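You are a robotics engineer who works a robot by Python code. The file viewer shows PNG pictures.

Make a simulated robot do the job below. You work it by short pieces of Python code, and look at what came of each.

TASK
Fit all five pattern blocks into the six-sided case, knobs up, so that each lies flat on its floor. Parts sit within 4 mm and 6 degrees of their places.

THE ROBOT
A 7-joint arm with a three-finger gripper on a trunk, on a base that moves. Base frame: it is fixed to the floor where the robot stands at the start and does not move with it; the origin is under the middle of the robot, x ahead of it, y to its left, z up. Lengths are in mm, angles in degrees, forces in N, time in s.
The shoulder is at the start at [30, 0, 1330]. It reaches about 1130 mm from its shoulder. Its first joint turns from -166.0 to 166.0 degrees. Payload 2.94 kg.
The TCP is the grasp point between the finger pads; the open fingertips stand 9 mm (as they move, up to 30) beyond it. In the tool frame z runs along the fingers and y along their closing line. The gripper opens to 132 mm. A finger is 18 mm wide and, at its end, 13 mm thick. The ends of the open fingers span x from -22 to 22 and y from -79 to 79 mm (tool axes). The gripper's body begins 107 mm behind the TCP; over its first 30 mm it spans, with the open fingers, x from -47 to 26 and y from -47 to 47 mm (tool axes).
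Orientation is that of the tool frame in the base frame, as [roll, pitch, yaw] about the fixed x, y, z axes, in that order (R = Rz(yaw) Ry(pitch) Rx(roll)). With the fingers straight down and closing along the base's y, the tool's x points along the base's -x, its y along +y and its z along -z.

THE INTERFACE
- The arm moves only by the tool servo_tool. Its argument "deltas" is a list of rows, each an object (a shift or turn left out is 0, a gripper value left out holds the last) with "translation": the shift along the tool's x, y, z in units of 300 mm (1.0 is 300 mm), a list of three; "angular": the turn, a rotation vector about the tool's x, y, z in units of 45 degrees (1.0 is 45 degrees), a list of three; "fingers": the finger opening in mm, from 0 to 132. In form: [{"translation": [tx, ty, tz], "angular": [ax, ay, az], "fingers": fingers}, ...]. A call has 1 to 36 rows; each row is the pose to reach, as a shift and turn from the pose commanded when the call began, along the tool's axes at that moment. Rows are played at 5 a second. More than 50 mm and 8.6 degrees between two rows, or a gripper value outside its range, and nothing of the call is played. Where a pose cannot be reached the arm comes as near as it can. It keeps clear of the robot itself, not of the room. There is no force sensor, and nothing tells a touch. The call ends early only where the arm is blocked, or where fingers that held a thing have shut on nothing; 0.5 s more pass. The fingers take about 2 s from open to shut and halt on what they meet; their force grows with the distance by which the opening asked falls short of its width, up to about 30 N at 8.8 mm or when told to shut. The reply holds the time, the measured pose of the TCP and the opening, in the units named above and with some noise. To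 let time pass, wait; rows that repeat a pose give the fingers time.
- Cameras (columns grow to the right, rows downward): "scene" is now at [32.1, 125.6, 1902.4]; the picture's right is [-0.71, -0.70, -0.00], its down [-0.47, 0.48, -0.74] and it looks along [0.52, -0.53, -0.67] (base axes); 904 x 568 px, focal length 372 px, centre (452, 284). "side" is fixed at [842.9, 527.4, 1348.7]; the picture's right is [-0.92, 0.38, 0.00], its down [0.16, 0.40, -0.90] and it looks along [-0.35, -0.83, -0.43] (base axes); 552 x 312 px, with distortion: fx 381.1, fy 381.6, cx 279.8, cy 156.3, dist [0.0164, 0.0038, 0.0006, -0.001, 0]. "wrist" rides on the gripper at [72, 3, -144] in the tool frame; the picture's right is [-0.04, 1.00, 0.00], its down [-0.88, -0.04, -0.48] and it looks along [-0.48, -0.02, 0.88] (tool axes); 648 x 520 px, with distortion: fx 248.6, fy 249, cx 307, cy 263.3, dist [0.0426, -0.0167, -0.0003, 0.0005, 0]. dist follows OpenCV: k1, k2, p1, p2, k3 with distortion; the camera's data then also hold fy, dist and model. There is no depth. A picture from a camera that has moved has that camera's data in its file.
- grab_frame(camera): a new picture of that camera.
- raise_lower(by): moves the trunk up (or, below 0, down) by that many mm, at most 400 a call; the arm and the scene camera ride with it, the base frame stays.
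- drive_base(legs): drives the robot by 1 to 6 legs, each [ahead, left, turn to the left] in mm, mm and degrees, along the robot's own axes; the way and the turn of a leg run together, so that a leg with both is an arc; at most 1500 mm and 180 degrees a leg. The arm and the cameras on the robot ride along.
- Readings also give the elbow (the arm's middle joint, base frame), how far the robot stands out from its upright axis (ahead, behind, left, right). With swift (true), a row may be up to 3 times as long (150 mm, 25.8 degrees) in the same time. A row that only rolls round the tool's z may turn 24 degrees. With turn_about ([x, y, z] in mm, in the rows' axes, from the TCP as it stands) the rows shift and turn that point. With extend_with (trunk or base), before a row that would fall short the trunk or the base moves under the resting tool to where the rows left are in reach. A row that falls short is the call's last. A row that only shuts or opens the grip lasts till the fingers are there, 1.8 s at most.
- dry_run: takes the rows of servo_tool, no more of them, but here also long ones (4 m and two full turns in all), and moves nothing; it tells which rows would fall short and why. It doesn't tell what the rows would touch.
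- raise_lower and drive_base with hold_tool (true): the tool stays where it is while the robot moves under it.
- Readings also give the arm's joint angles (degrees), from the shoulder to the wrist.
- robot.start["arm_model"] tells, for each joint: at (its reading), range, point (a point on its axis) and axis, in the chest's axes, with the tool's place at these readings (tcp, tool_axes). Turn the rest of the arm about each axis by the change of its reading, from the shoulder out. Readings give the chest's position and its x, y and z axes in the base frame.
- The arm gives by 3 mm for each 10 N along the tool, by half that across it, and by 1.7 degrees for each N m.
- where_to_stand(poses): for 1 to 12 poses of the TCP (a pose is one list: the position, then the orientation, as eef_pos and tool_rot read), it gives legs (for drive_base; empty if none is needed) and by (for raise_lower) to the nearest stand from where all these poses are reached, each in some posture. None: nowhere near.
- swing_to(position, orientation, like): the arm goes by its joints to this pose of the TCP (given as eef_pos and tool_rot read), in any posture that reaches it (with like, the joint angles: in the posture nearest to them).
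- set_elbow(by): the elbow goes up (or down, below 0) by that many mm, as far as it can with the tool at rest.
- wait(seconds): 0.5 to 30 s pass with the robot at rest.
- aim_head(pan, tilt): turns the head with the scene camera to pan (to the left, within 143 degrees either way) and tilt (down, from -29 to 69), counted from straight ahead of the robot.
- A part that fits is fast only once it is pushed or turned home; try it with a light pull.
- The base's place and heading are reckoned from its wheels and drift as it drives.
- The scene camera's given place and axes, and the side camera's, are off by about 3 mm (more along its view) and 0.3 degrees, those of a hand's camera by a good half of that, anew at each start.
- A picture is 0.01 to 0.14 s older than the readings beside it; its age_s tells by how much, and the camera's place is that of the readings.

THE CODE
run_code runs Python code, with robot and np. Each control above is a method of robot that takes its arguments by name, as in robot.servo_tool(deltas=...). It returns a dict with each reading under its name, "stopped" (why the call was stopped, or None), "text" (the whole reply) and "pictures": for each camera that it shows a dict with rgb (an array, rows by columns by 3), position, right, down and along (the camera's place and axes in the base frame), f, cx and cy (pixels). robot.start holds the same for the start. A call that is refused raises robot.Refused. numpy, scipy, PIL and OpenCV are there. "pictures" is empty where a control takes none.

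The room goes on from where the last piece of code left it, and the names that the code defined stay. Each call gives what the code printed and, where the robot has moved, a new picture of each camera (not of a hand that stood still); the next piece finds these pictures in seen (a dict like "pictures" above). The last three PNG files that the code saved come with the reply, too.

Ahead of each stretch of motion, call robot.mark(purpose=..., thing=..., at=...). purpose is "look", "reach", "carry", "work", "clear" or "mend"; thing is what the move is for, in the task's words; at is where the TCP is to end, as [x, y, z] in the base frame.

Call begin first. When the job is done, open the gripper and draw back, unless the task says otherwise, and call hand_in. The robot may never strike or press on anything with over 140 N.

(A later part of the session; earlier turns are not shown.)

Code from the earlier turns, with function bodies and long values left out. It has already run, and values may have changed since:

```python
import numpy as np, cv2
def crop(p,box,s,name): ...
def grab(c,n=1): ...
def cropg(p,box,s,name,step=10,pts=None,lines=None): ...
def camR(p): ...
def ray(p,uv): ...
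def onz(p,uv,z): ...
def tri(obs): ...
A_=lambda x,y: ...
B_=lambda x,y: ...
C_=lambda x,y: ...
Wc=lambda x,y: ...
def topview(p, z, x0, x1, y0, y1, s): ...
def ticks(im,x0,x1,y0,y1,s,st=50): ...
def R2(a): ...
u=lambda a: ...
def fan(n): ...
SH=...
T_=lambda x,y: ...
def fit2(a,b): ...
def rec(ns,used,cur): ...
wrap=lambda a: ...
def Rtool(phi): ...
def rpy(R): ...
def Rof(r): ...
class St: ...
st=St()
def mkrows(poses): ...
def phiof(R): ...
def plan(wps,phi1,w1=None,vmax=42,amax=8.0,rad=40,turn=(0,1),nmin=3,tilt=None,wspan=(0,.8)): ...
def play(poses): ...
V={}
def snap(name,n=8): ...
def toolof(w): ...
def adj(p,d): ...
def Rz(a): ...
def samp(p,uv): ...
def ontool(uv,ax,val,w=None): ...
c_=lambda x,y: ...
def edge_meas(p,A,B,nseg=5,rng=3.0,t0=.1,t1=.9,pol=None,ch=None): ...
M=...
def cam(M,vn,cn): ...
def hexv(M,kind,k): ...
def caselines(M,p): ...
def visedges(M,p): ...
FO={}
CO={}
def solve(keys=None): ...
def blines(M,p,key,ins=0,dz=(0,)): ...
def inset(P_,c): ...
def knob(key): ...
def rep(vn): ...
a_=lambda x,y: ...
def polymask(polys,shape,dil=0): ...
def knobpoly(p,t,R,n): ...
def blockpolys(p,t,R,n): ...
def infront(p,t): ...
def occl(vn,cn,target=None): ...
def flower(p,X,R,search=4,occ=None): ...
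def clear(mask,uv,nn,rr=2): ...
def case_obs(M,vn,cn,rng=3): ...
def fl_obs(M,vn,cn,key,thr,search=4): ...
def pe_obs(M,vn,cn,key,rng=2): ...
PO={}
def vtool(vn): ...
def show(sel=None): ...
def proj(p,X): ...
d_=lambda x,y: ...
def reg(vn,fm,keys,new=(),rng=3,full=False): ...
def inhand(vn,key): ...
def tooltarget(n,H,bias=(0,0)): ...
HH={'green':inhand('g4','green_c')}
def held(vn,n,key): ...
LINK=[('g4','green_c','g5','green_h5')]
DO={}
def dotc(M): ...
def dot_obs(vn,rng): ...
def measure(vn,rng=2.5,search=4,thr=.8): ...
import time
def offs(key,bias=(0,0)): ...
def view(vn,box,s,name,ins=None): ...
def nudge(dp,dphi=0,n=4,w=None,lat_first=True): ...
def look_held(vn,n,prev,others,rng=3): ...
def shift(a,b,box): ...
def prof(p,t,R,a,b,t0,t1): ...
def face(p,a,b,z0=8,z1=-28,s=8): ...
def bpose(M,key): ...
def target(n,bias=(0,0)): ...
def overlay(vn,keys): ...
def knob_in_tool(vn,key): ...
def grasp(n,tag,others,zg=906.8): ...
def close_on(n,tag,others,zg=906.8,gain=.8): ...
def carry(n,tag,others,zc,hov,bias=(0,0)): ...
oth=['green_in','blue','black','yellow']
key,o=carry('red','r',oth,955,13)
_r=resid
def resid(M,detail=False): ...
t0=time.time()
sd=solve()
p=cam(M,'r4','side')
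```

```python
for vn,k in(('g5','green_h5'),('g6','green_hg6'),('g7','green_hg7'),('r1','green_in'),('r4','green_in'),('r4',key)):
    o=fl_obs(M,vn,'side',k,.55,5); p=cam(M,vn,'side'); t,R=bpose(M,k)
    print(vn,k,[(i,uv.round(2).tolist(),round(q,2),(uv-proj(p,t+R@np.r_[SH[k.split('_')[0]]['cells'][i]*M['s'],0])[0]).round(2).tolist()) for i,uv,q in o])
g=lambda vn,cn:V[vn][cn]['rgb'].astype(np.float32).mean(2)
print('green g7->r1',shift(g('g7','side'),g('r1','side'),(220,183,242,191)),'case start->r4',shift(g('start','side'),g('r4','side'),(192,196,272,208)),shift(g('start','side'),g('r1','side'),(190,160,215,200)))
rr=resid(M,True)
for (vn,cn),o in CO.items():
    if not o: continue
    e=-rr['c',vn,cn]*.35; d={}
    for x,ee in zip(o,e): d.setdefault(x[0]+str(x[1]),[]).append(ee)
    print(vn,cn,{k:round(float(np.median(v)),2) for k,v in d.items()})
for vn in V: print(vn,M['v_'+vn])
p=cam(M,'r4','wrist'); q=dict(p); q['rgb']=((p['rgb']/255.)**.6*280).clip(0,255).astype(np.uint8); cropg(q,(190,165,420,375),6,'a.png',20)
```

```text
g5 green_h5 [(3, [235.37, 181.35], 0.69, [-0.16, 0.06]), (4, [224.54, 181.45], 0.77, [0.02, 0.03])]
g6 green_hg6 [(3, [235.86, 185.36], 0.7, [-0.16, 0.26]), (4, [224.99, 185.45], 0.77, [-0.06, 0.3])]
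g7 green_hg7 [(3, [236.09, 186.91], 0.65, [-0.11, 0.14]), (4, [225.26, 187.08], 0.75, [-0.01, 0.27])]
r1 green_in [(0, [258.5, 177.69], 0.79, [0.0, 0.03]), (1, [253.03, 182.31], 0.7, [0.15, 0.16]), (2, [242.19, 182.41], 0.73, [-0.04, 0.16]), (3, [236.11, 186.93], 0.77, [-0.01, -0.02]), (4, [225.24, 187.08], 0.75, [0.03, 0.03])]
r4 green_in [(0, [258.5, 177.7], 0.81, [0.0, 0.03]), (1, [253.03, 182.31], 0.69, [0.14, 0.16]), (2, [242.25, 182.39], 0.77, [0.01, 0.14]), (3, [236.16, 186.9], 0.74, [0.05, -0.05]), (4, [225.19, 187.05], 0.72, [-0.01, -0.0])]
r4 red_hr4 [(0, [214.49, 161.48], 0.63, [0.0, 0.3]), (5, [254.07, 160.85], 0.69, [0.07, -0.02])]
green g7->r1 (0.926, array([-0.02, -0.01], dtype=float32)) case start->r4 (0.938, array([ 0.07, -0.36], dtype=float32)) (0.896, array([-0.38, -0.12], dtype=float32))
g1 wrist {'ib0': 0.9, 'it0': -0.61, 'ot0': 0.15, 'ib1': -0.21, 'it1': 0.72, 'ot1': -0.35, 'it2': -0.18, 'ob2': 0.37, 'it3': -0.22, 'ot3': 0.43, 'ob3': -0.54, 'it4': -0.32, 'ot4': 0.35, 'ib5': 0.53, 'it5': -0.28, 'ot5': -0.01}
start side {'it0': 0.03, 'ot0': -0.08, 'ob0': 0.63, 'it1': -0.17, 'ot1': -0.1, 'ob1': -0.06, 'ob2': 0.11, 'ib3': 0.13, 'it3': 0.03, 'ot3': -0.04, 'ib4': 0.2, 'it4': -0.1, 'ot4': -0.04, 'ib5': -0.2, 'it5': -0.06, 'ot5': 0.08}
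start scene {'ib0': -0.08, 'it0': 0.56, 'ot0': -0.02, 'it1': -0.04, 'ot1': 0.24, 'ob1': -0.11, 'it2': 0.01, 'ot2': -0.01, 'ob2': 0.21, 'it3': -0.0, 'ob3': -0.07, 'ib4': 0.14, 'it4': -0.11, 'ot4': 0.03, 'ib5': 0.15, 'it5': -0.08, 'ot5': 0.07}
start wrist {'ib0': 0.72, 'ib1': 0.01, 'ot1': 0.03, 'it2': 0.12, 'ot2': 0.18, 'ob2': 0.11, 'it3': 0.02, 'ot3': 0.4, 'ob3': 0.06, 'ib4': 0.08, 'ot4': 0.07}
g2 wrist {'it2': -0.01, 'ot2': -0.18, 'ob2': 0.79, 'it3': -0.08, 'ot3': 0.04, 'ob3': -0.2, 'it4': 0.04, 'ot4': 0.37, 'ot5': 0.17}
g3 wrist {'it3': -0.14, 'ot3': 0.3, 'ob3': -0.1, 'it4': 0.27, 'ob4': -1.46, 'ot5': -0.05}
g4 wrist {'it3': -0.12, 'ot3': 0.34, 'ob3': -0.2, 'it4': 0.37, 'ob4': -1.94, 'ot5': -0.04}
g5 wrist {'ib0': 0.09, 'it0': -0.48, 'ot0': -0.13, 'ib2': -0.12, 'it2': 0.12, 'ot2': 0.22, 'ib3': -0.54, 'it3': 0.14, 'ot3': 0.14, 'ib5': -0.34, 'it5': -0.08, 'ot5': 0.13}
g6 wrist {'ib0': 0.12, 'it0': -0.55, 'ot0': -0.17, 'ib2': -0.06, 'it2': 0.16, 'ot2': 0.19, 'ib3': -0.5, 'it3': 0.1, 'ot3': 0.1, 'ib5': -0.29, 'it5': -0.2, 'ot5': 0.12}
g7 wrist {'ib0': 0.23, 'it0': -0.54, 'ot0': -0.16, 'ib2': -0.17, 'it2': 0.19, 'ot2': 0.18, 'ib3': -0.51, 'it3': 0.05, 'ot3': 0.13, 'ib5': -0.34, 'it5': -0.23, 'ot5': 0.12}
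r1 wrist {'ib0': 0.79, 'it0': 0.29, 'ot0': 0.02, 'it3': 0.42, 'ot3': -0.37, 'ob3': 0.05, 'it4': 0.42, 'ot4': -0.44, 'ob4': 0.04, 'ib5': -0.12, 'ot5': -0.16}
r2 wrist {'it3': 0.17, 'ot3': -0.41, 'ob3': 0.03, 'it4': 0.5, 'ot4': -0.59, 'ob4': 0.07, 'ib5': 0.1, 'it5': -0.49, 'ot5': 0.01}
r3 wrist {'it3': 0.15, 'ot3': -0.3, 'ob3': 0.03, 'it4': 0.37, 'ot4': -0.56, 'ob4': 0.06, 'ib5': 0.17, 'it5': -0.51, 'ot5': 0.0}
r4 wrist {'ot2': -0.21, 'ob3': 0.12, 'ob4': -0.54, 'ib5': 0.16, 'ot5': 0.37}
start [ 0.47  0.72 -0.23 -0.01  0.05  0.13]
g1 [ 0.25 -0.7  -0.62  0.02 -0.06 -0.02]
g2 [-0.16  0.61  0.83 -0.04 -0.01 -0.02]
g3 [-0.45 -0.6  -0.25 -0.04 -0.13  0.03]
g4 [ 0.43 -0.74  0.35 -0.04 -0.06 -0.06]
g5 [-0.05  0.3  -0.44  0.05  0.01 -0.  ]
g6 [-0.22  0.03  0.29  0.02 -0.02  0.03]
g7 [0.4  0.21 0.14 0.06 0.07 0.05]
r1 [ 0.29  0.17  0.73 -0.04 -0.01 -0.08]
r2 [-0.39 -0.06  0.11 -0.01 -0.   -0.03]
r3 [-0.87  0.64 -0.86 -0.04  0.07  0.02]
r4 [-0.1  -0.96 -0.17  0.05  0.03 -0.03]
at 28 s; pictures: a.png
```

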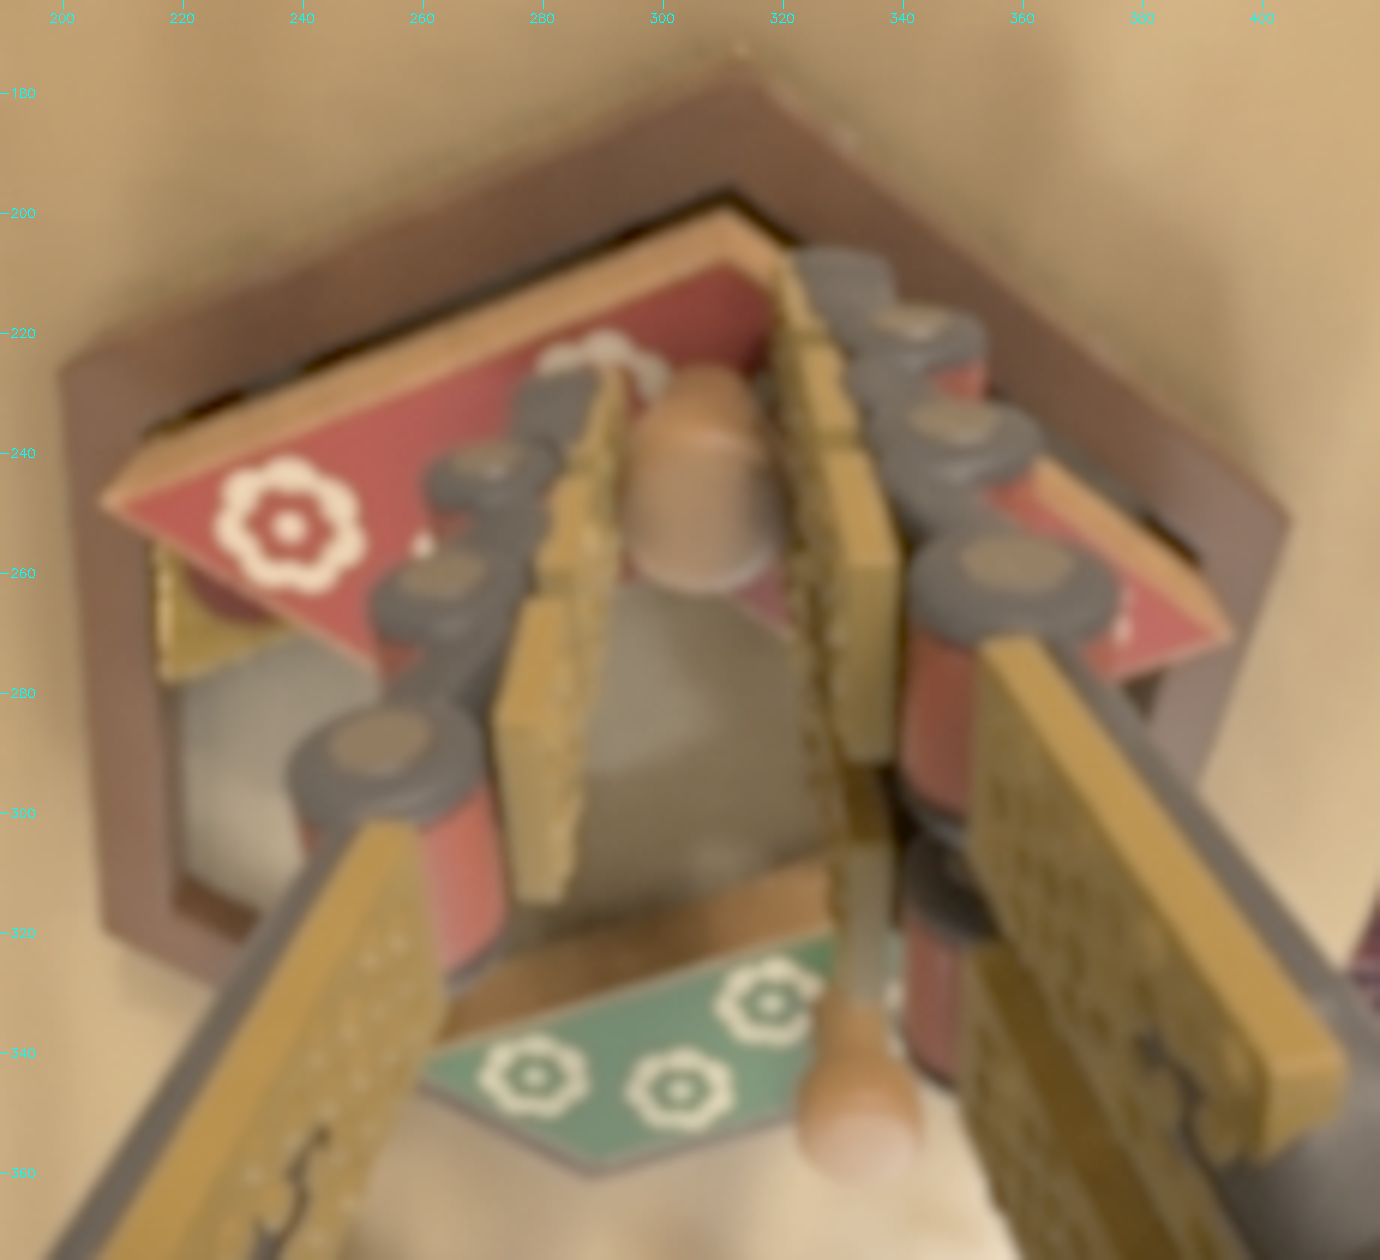

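```python
def rekey(vn,old,new):
    for D in(FO,PO):
        for k in list(D):
            if k[0]==vn and k[2]==old: D[k[0],k[1],new]=D.pop(k)
    V[vn]['keys']=[new if k==old else k for k in V[vn]['keys']]
    for i,l in enumerate(LINK):
        if l[3]==old: LINK[i]=(*l[:3],new)
    M.pop(old)
M['green_in']=M['green_hg7'][[0,1,3]].copy(); rekey('g7','green_hg7','green_in')
case_obs0=case_obs
def case_obs(M,vn,cn,rng=3):
    o=case_obs0(M,vn,cn,rng); return [x for x in o if x[0] not in('ob',) and not(x[0]=='ib' and cn!='wrist')]
for k in CO: CO[k]=[x for x in CO[k] if x[0]!='ob' and not(x[0]=='ib' and k[1]!='wrist')]
_do=dot_obs
def dot_obs(vn,rng):
    o=_do(vn,rng); return o if len(o)>=7 else []
DO['r4']=[]
def sidefl(vn,key,idx=None,thr=.62):
    FO[vn,'side',key]=[x for x in fl_obs(M,vn,'side',key,thr,4) if idx is None or x[0] in idx]
sidefl('g5','green_h5',(3,4)); sidefl('g6','green_hg6',(3,4)); sidefl('r1','green_in',(0,3,4)); sidefl('r4',key,(0,1,4,5))
for k in PO:
    if k[2].startswith('blue'): pass
PO['r4','wrist','green_in']=[]
sd=solve()
for k in('he','s','ztop','rise','case','cz','ca','dot','pi',key,'v_r4'): print(k,M[k],sd[k])
print(offs(key),offs('green_in'),vtool('r4')[0]-st.p); show('r4')
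for vn in('start','g2','r1','r4'):
    p=cam(M,vn,'side'); o=case_obs(M,vn,'side',1.5); d={}
    for x in o: d.setdefault(x[0]+str(x[1]),[]).append((x[3]-proj(p,hexv(M,x[0],x[1])*(1-x[2])+hexv(M,x[0],x[1]+1)*x[2])[0])@x[4])
    print(vn,{k:round(float(np.median(v)),2) for k,v in d.items()})
def bright(p):
    q=dict(p); q['rgb']=((p['rgb']/255.)**.6*280).clip(0,255).astype(np.uint8); return q
def rimlines(p): return [proj(p,np.linspace(hexv(M,kd,k),hexv(M,kd,k+1),8)) for kd in('it','ot') for k in range(6)]
p=cam(M,'r4','wrist'); cropg(bright(p),(190,165,420,375),6,'a.png',20,lines=rimlines(p)+blines(M,p,'green_in',.7))
```

```text
code10:91: RuntimeWarning: invalid value encountered in sqrt
  M.update(un(x0+s.x)); sd=np.sqrt(np.diag(np.linalg.pinv(s.jac.T@s.jac))); return {k:sd[a:b] for k,a,b in zip(keys,sz[:-1],sz[1:])}
he [ 0.59 -1.26  0.27 -0.37 -0.21 -0.09] [0.25 0.46 0.9  0.04 0.05 0.08]
s [46.04] [0.08]
ztop [869.06] [1.06]
rise [9.8] [0.17]
case [ 618.   -329.06    8.51] [0.37 0.38 0.1 ]
cz [868.99  11.14  13.61] [1.07 0.13  nan]
ca [80.34 92.16] [0.14 0.15]
dot [-0.19  0.17  1.    8.78] [0.1  0.09 0.1  0.03]
pi [1.81] [0.03]
red_hr4 [ 584.93 -413.98  892.55    8.57    0.4     0.16] [0.39 0.38 1.12 0.16 0.33 0.23]
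v_r4 [ 0.11  0.32  0.37 -0.01  0.01  0.01] [0.41 0.44 0.4  0.06 0.06 0.05]
(array([ 0.65,  0.76, 13.82]), array([0.4 , 0.16, 0.06])) (array([-0.63, -0.43,  0.  ]), array([0.  , 0.  , 0.04])) [0.81 0.14 2.68]
{('f', 'r4', 'wrist', 'red_hr4'): (2, 0.33), ('f', 'r4', 'wrist', 'green_in'): (6, 0.37), ('f', 'r4', 'side', 'red_hr4'): (4, 0.44), ('c', 'r4', 'wrist'): (9, 0.49), 'v_r4': (6, 0.27), ('p', 'r4', 'wrist', 'red_hr4'): (8, 0.36), ('l', 'r4', 'red_hr4'): (6, 0.31)}
start {'it0': 0.01, 'ot0': -0.11, 'it1': -0.14, 'ot1': -0.09, 'ot2': -1.24, 'it3': 0.04, 'it4': -0.13, 'ot4': -0.07, 'it5': -0.1, 'ot5': 0.04}
g2 {'it0': 0.01, 'ot0': -0.1, 'it1': 0.0, 'ot1': 0.3, 'it2': -1.9, 'ot2': -1.22, 'it3': 0.02, 'ot3': -0.02, 'it4': -0.13, 'ot4': -0.06, 'it5': -0.09, 'ot5': 0.03}
r1 {'it0': 0.0, 'ot0': -0.1, 'it3': 0.03, 'it4': -0.12, 'ot4': -0.06, 'it5': -0.07, 'ot5': 0.02}
r4 {'it0': 0.04, 'ot0': -0.12, 'it5': -0.11, 'ot5': 0.02}
at 28 s; pictures: a.png
```

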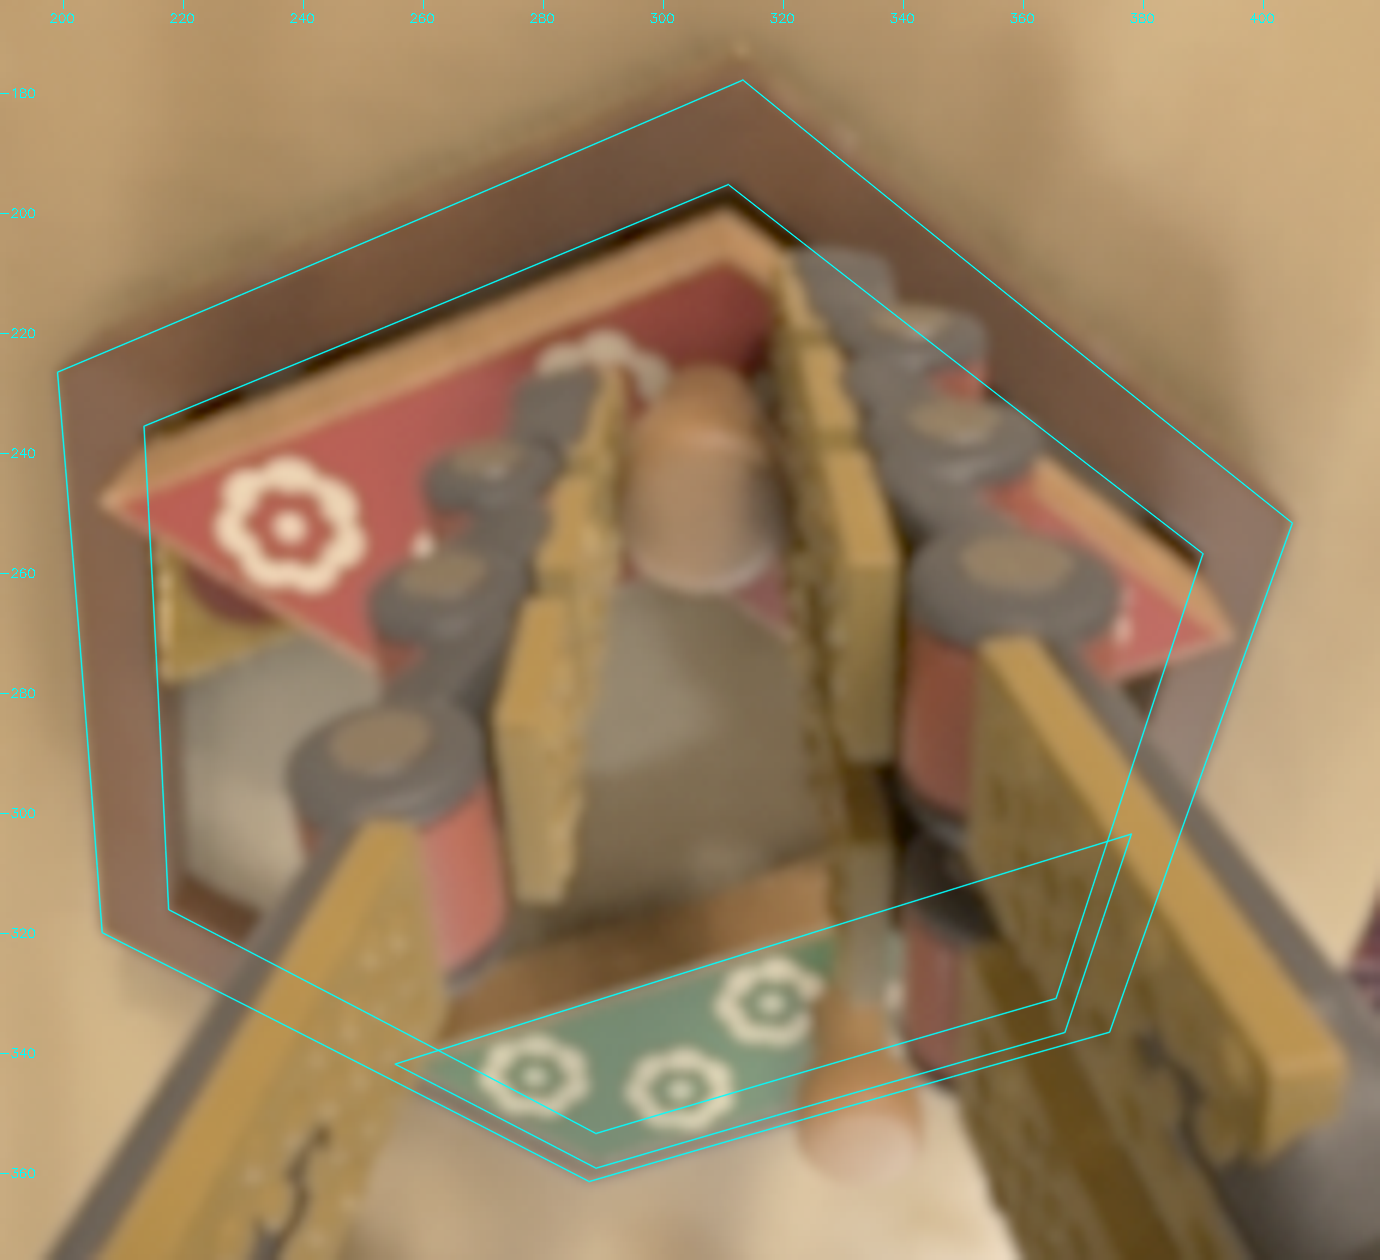

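```python
M['cz'][2]=16.3
_r2=resid
def resid(M,detail=False):
    r=_r2(M,True); r['cz2']=M['cz'][2:]-16.3
    return r if detail else np.concatenate(list(r.values()))
_pe=pe_obs
def pe_obs(M,vn,cn,key,rng=2):
    p=cam(M,vn,cn); d=knob(key)-p['position']
    return _pe(M,vn,cn,key,rng) if np.hypot(d[0],d[1])<.8*abs(d[2]) else []
def step(vn,n,tag,others,dp,dphi=0,nn=4,sidx=None):
    r=play(nudge(dp,dphi,nn)); key,o=look_held(vn,n,(tag+'3',n+'_c'),others,rng=2.5)
    if sidx: sidefl(vn,key,sidx); solve(['v_'+vn,key]); print('with side',offs(key),vtool(vn)[0]-st.p)
    print('in hand',[(x[0],x[1]) for x in FO[vn,'wrist',key]],[(x[0],x[1]) for x in FO[tag+'3','wrist',n+'_c']])
    return key
def pics(vn,key,box=(190,150,420,360)):
    p=cam(M,vn,'wrist'); cropg(bright(p),box,6 if box[2]-box[0]<250 else 4,'a.png',20,lines=rimlines(p)+sum([blines(M,p,k,.6) for k in V[vn]['keys'] if '_in' in k],[]))
    p=cam(M,vn,'side');cropg(p,(185,125,285,210),12,'b.png')
robot.mark(purpose='carry',thing='red pattern block',at=(st.p+[-1,-1,-12]).tolist())
key=step('r5','red','r',oth,[-1.15,-.15,-9.5],sidx=(0,1,4,5)); pics('r5',key)
```

```text
rows 4 stopped None t 29.2 cmd [ 590.86 -394.64  918.6 ] meas [593.4, -393.4, 920.0] rot err [ 0.14 -0.07 -0.24] width 19.7 j [35.2, 48.1, 29.0, 65.0, 0.2, 37.7, -113.9] chest [6.2, -3.5, 1333.7]
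{('f', 'r5', 'wrist', 'red_hr5'): (2, 0.2), ('f', 'r5', 'wrist', 'green_in'): (6, 0.56), ('c', 'r5', 'wrist'): (11, 0.39), 'v_r5': (6, 0.6), ('p', 'r5', 'wrist', 'red_hr5'): (8, 0.25), ('l', 'r5', 'red_hr5'): (6, 0.14)}
r5 offset from place [-0.96  0.15  3.23] [ 0.33 -0.06 -0.05] tool-cmd [ 0.37 -0.4   1.66] [ 0.12 -0.16 -0.18]
with side (array([-1.05, -0.1 ,  3.55]), array([0.42, 0.11, 0.03])) [ 0.29 -0.58  1.84]
in hand [(0, array([237.92, 252.39]))] [(0, array([237.89, 252.44]))]
at 29 s; pictures: scene, wrist, side, a.png, b.png
```

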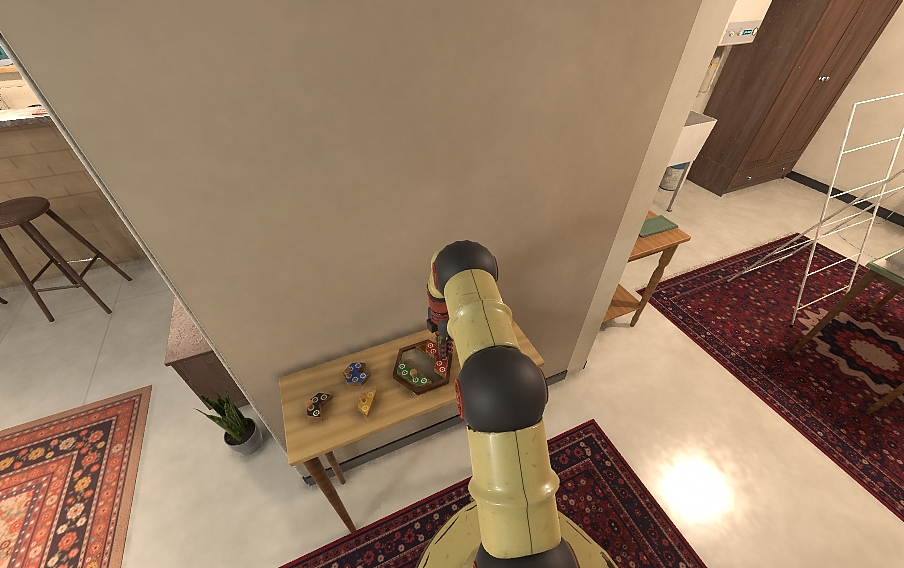

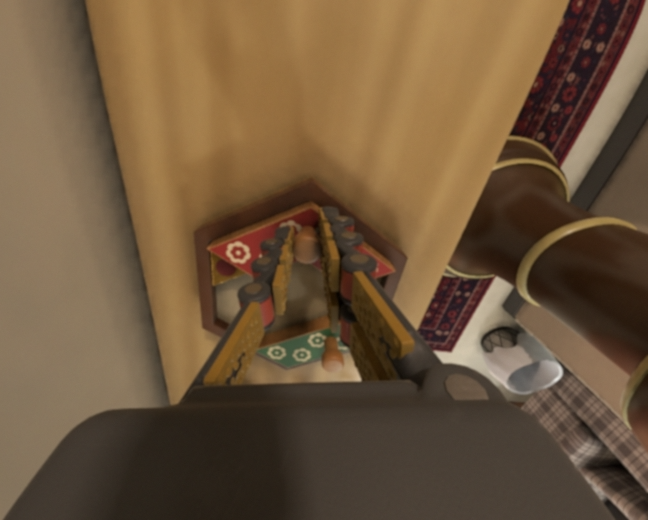

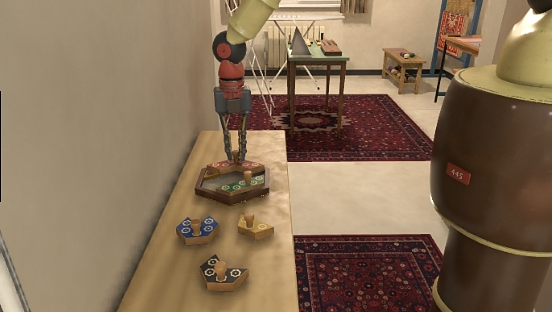

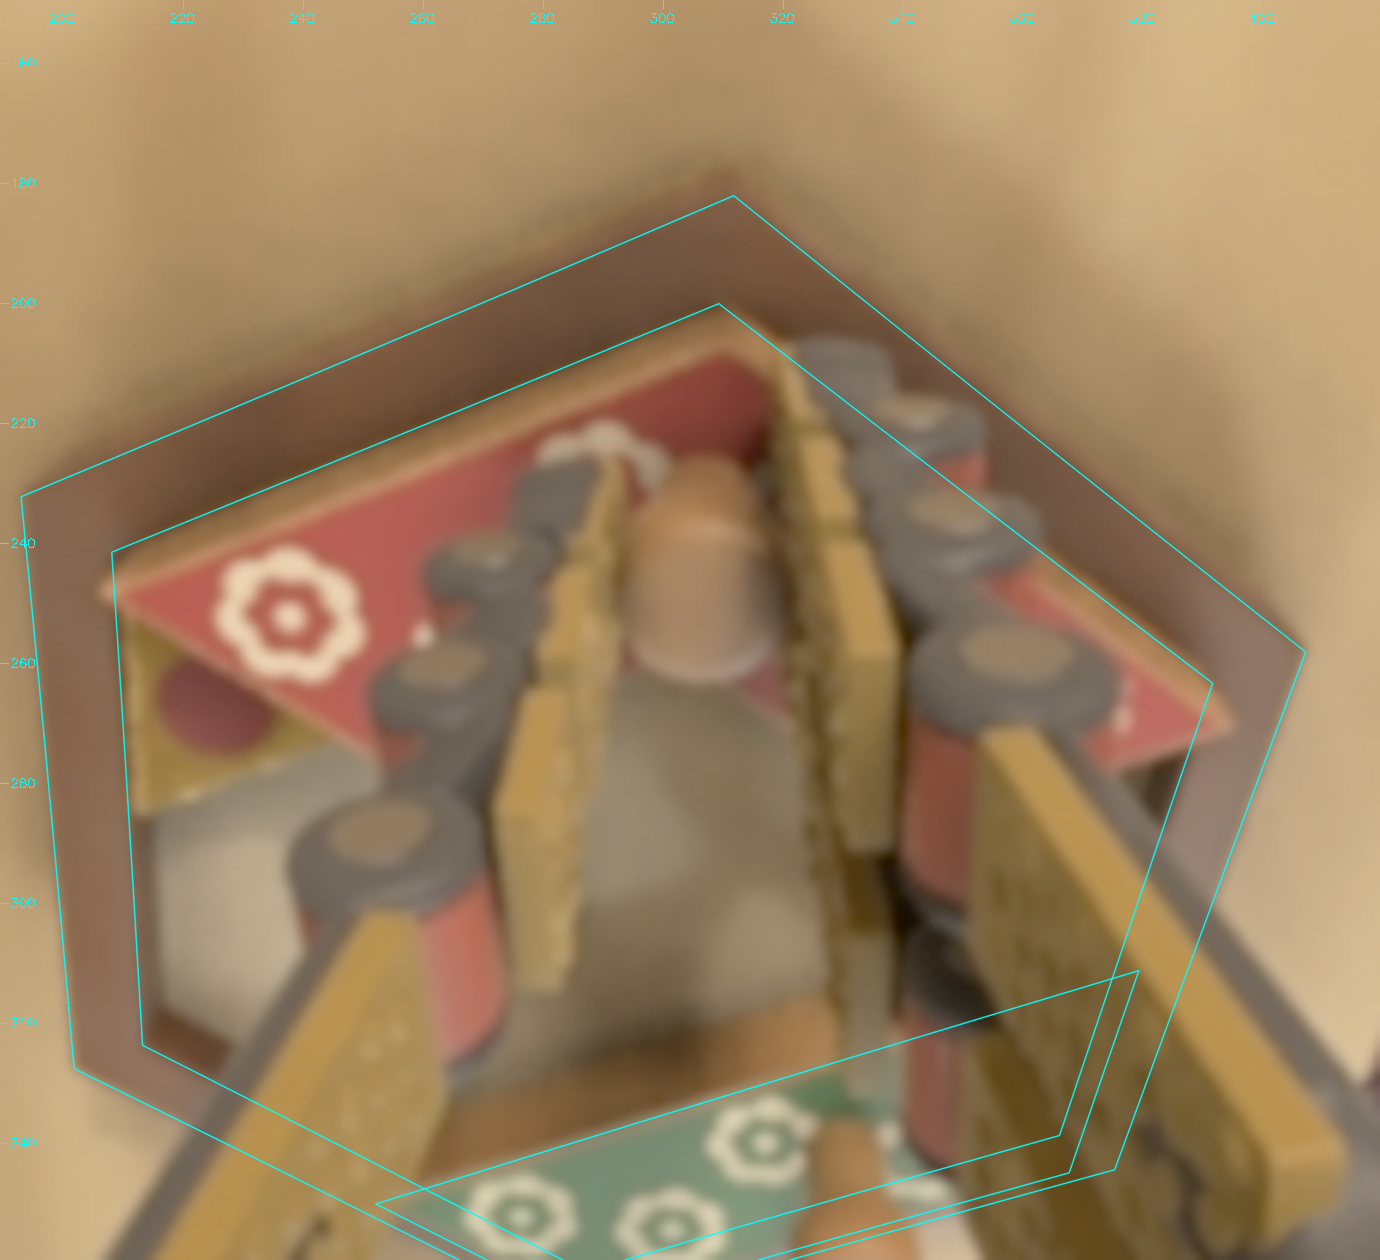

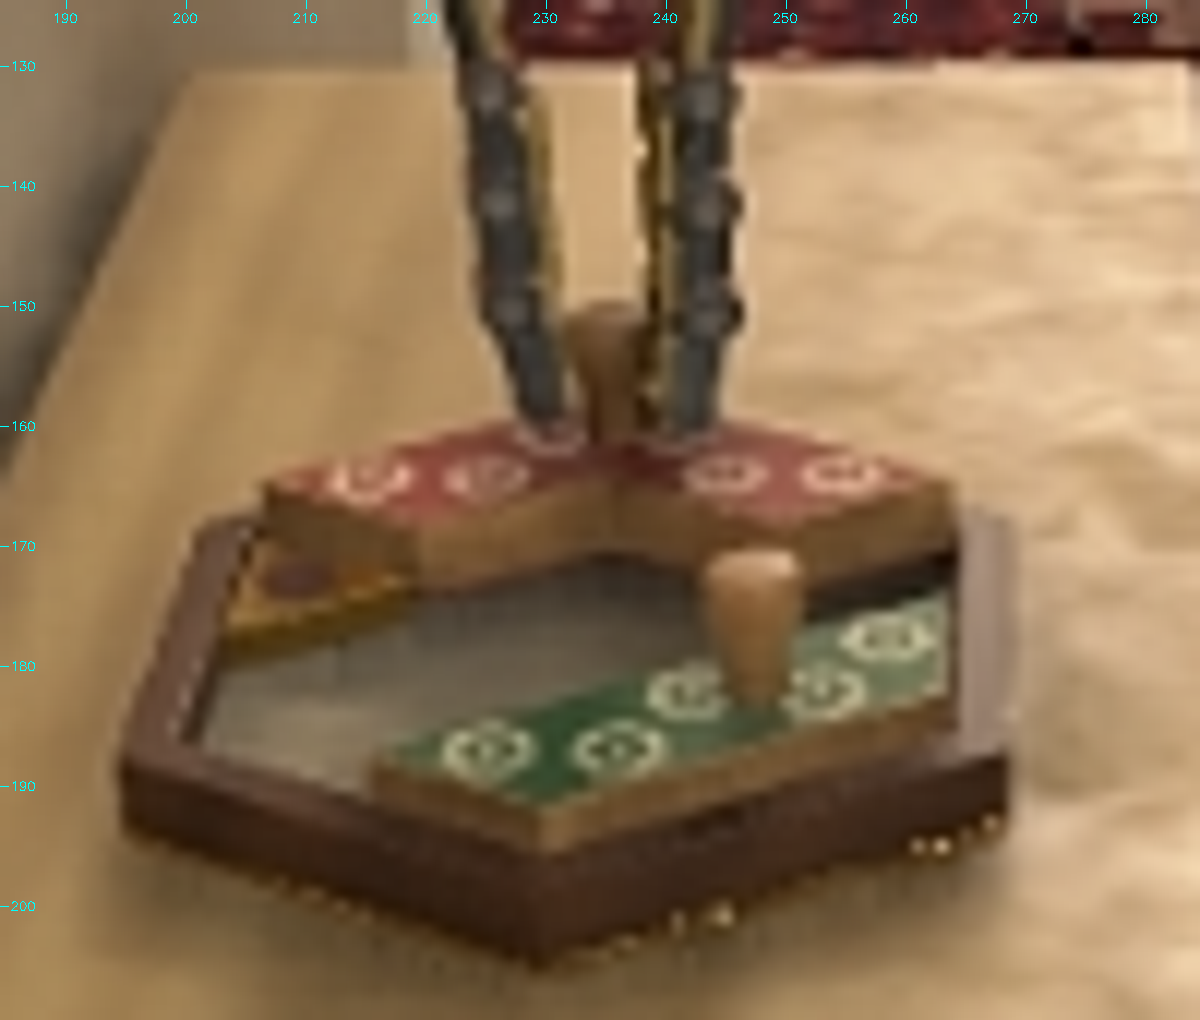

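```python
key=step('r6','red','r',oth,[.55,-.9,-4.5],nn=3,sidx=(0,1,4,5)); pics('r6',key)
```

```text
rows 3 stopped None t 30.0 cmd [ 591.41 -395.54  914.1 ] meas [591.8, -393.3, 916.1] rot err [ 0.22 -0.19 -0.24] width 19.7 j [35.3, 48.7, 29.0, 64.6, 0.3, 37.6, -114.0] chest [6.0, -3.1, 1333.7]
{('f', 'r6', 'wrist', 'red_hr6'): (2, 0.22), ('f', 'r6', 'wrist', 'green_in'): (6, 0.63), ('c', 'r6', 'wrist'): (13, 0.54), 'v_r6': (6, 0.62), ('p', 'r6', 'wrist', 'red_hr6'): (8, 0.23), ('l', 'r6', 'red_hr6'): (6, 0.1), ('d', 'r6'): (8, 0.34)}
r6 offset from place [-0.54 -0.35 -1.07] [ 0.31 -0.14  0.05] tool-cmd [0.22 0.   1.84] [ 0.11 -0.17 -0.13]
with side (array([-0.75, -0.53, -0.74]), array([ 0.3 , -0.36, -0.06])) [ 0.16 -0.11  1.99]
in hand [(0, array([237.9, 252.5]))] [(0, array([237.89, 252.44]))]
at 30 s; pictures: scene, wrist, side, a.png, b.png
```

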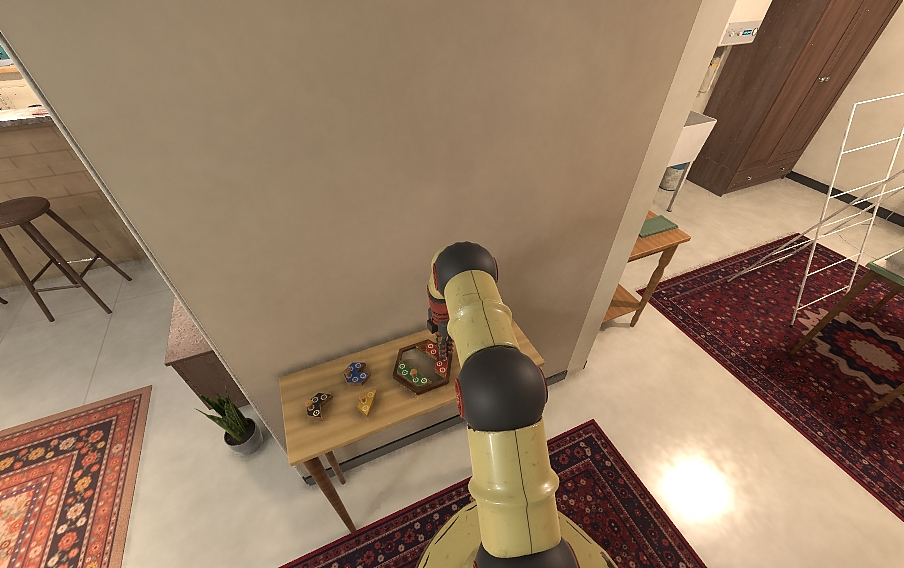

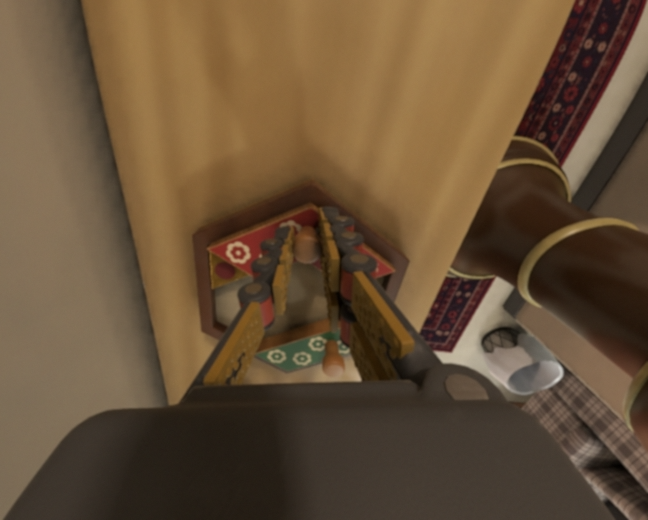

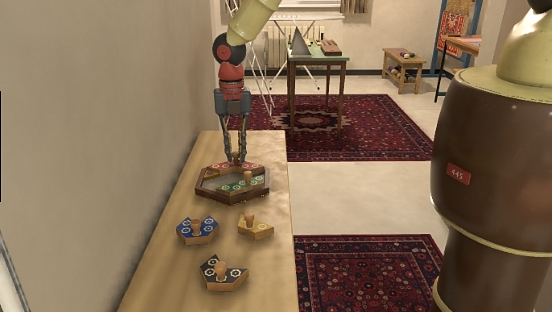

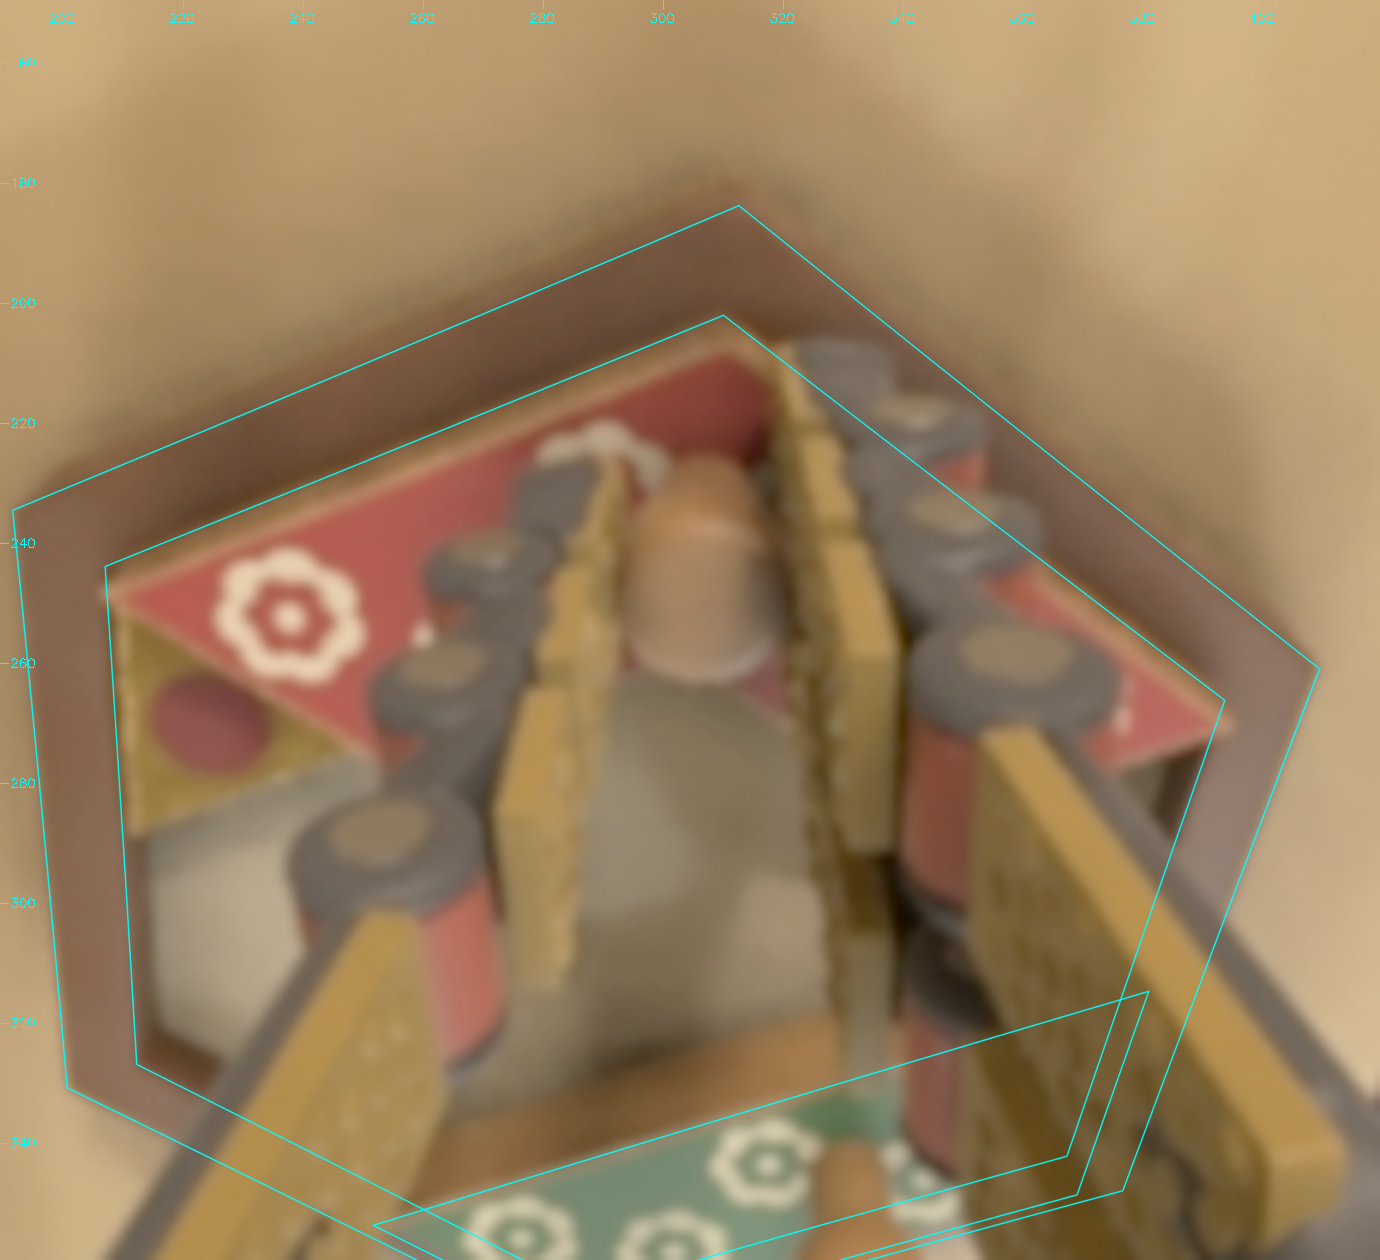

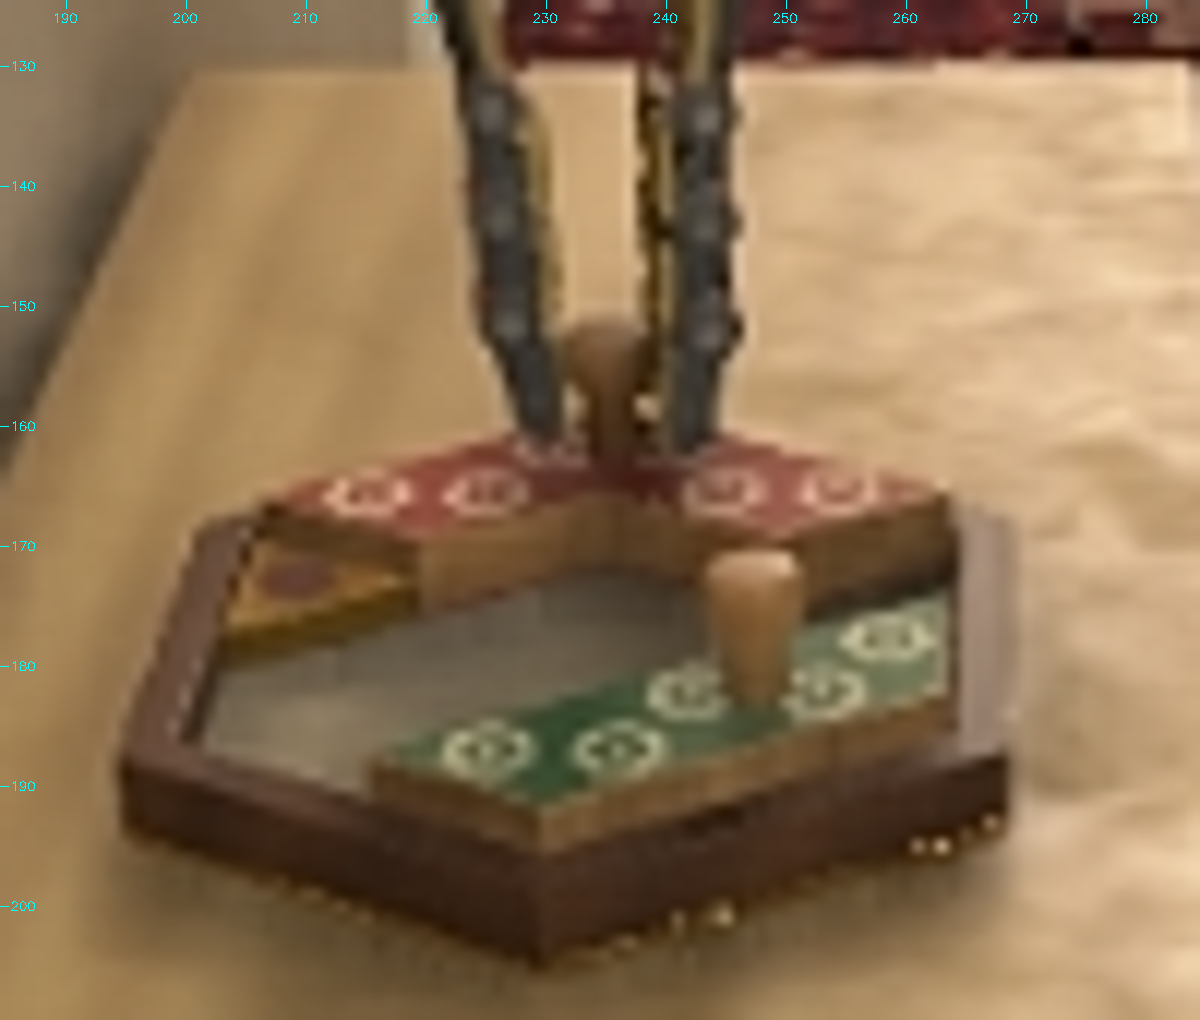

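```python
def release_and_go(n,key,vn,nxt,tag,phi,wrel=40,zc=968):
    robot.mark(purpose='clear',thing=n+' pattern block',at=[float(st.p[0]),float(st.p[1]),zc])
    r=play([(st.p,st.R,wrel)]); assert r['width']>wrel-4
    M[n+'_in']=M[key][[0,1,3]].copy()
    k=knob(nxt); robot.mark(purpose='reach',thing=nxt+' pattern block',at=[float(k[0]),float(k[1]),906.8])
    q=k[:2]+[-.7,.4]
    r=play(plan([(st.p[0],st.p[1],zc+4),(*q,zc),(*q,934)],phi,40,turn=(.15,.9),rad=26,tilt=(-.05,.25,0),wspan=(.25,.7)))
    snap(tag+'1'); M['v_'+tag+'1']=np.zeros(6); rep(tag+'1')
release_and_go('red',key,'r6','black','k',255)
overlay('k1',['green_in','red_in','blue','black','yellow'])
print(fl_obs(M,'r6','side',key,.55),fl_obs(M,'k1','side','red_in',.55))
```

```text
rows 1 stopped None t 31.2 cmd [ 591.41 -395.54  914.1 ] meas [591.2, -393.6, 914.9] rot err [ 0.14 -0.07 -0.24] width 39.5 j [35.2, 48.7, 29.0, 64.6, 0.2, 37.6, -113.9] chest [6.1, -3.5, 1333.6]
rows 16 stopped None t 35.4 cmd [739.42  14.88 934.  ] meas [738.5, 13.9, 936.3] rot err [-0.02 -0.13  0.1 ] width 39.5 j [-1.1, 49.3, 27.1, 62.2, 0.0, 41.0, -74.0] chest [9.4, 1.6, 1332.9]
k1 tool [738.65  14.34 936.89] phi 255.01 err [-0.77 -0.54  2.89] [-0.09 -0.14  0.01] tilt [-0.14  0.11 -0.  ]
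Traceback (most recent call last):
  File "code32", line 12, in <module>
    print(fl_obs(M,'r6','side',key,.55),fl_obs(M,'k1','side','red_in',.55))
                                        ~~~~~~^^^^^^^^^^^^^^^^^^^^^^^^^^^^
  File "code15", line 21, in fl_obs
    p=cam(M,vn,cn); n=key.split('_')[0]; t,R=bpose(M,key); out=[]; occ=occl(vn,cn,key)
                                                                       ~~~~^^^^^^^^^^^
  File "code14", line 22, in occl
    for key in V[vn]['keys']:
               ~~~~~^^^^^^^^
KeyError: 'keys'
at 35 s; pictures: scene, wrist, side, b.png, a.png
```

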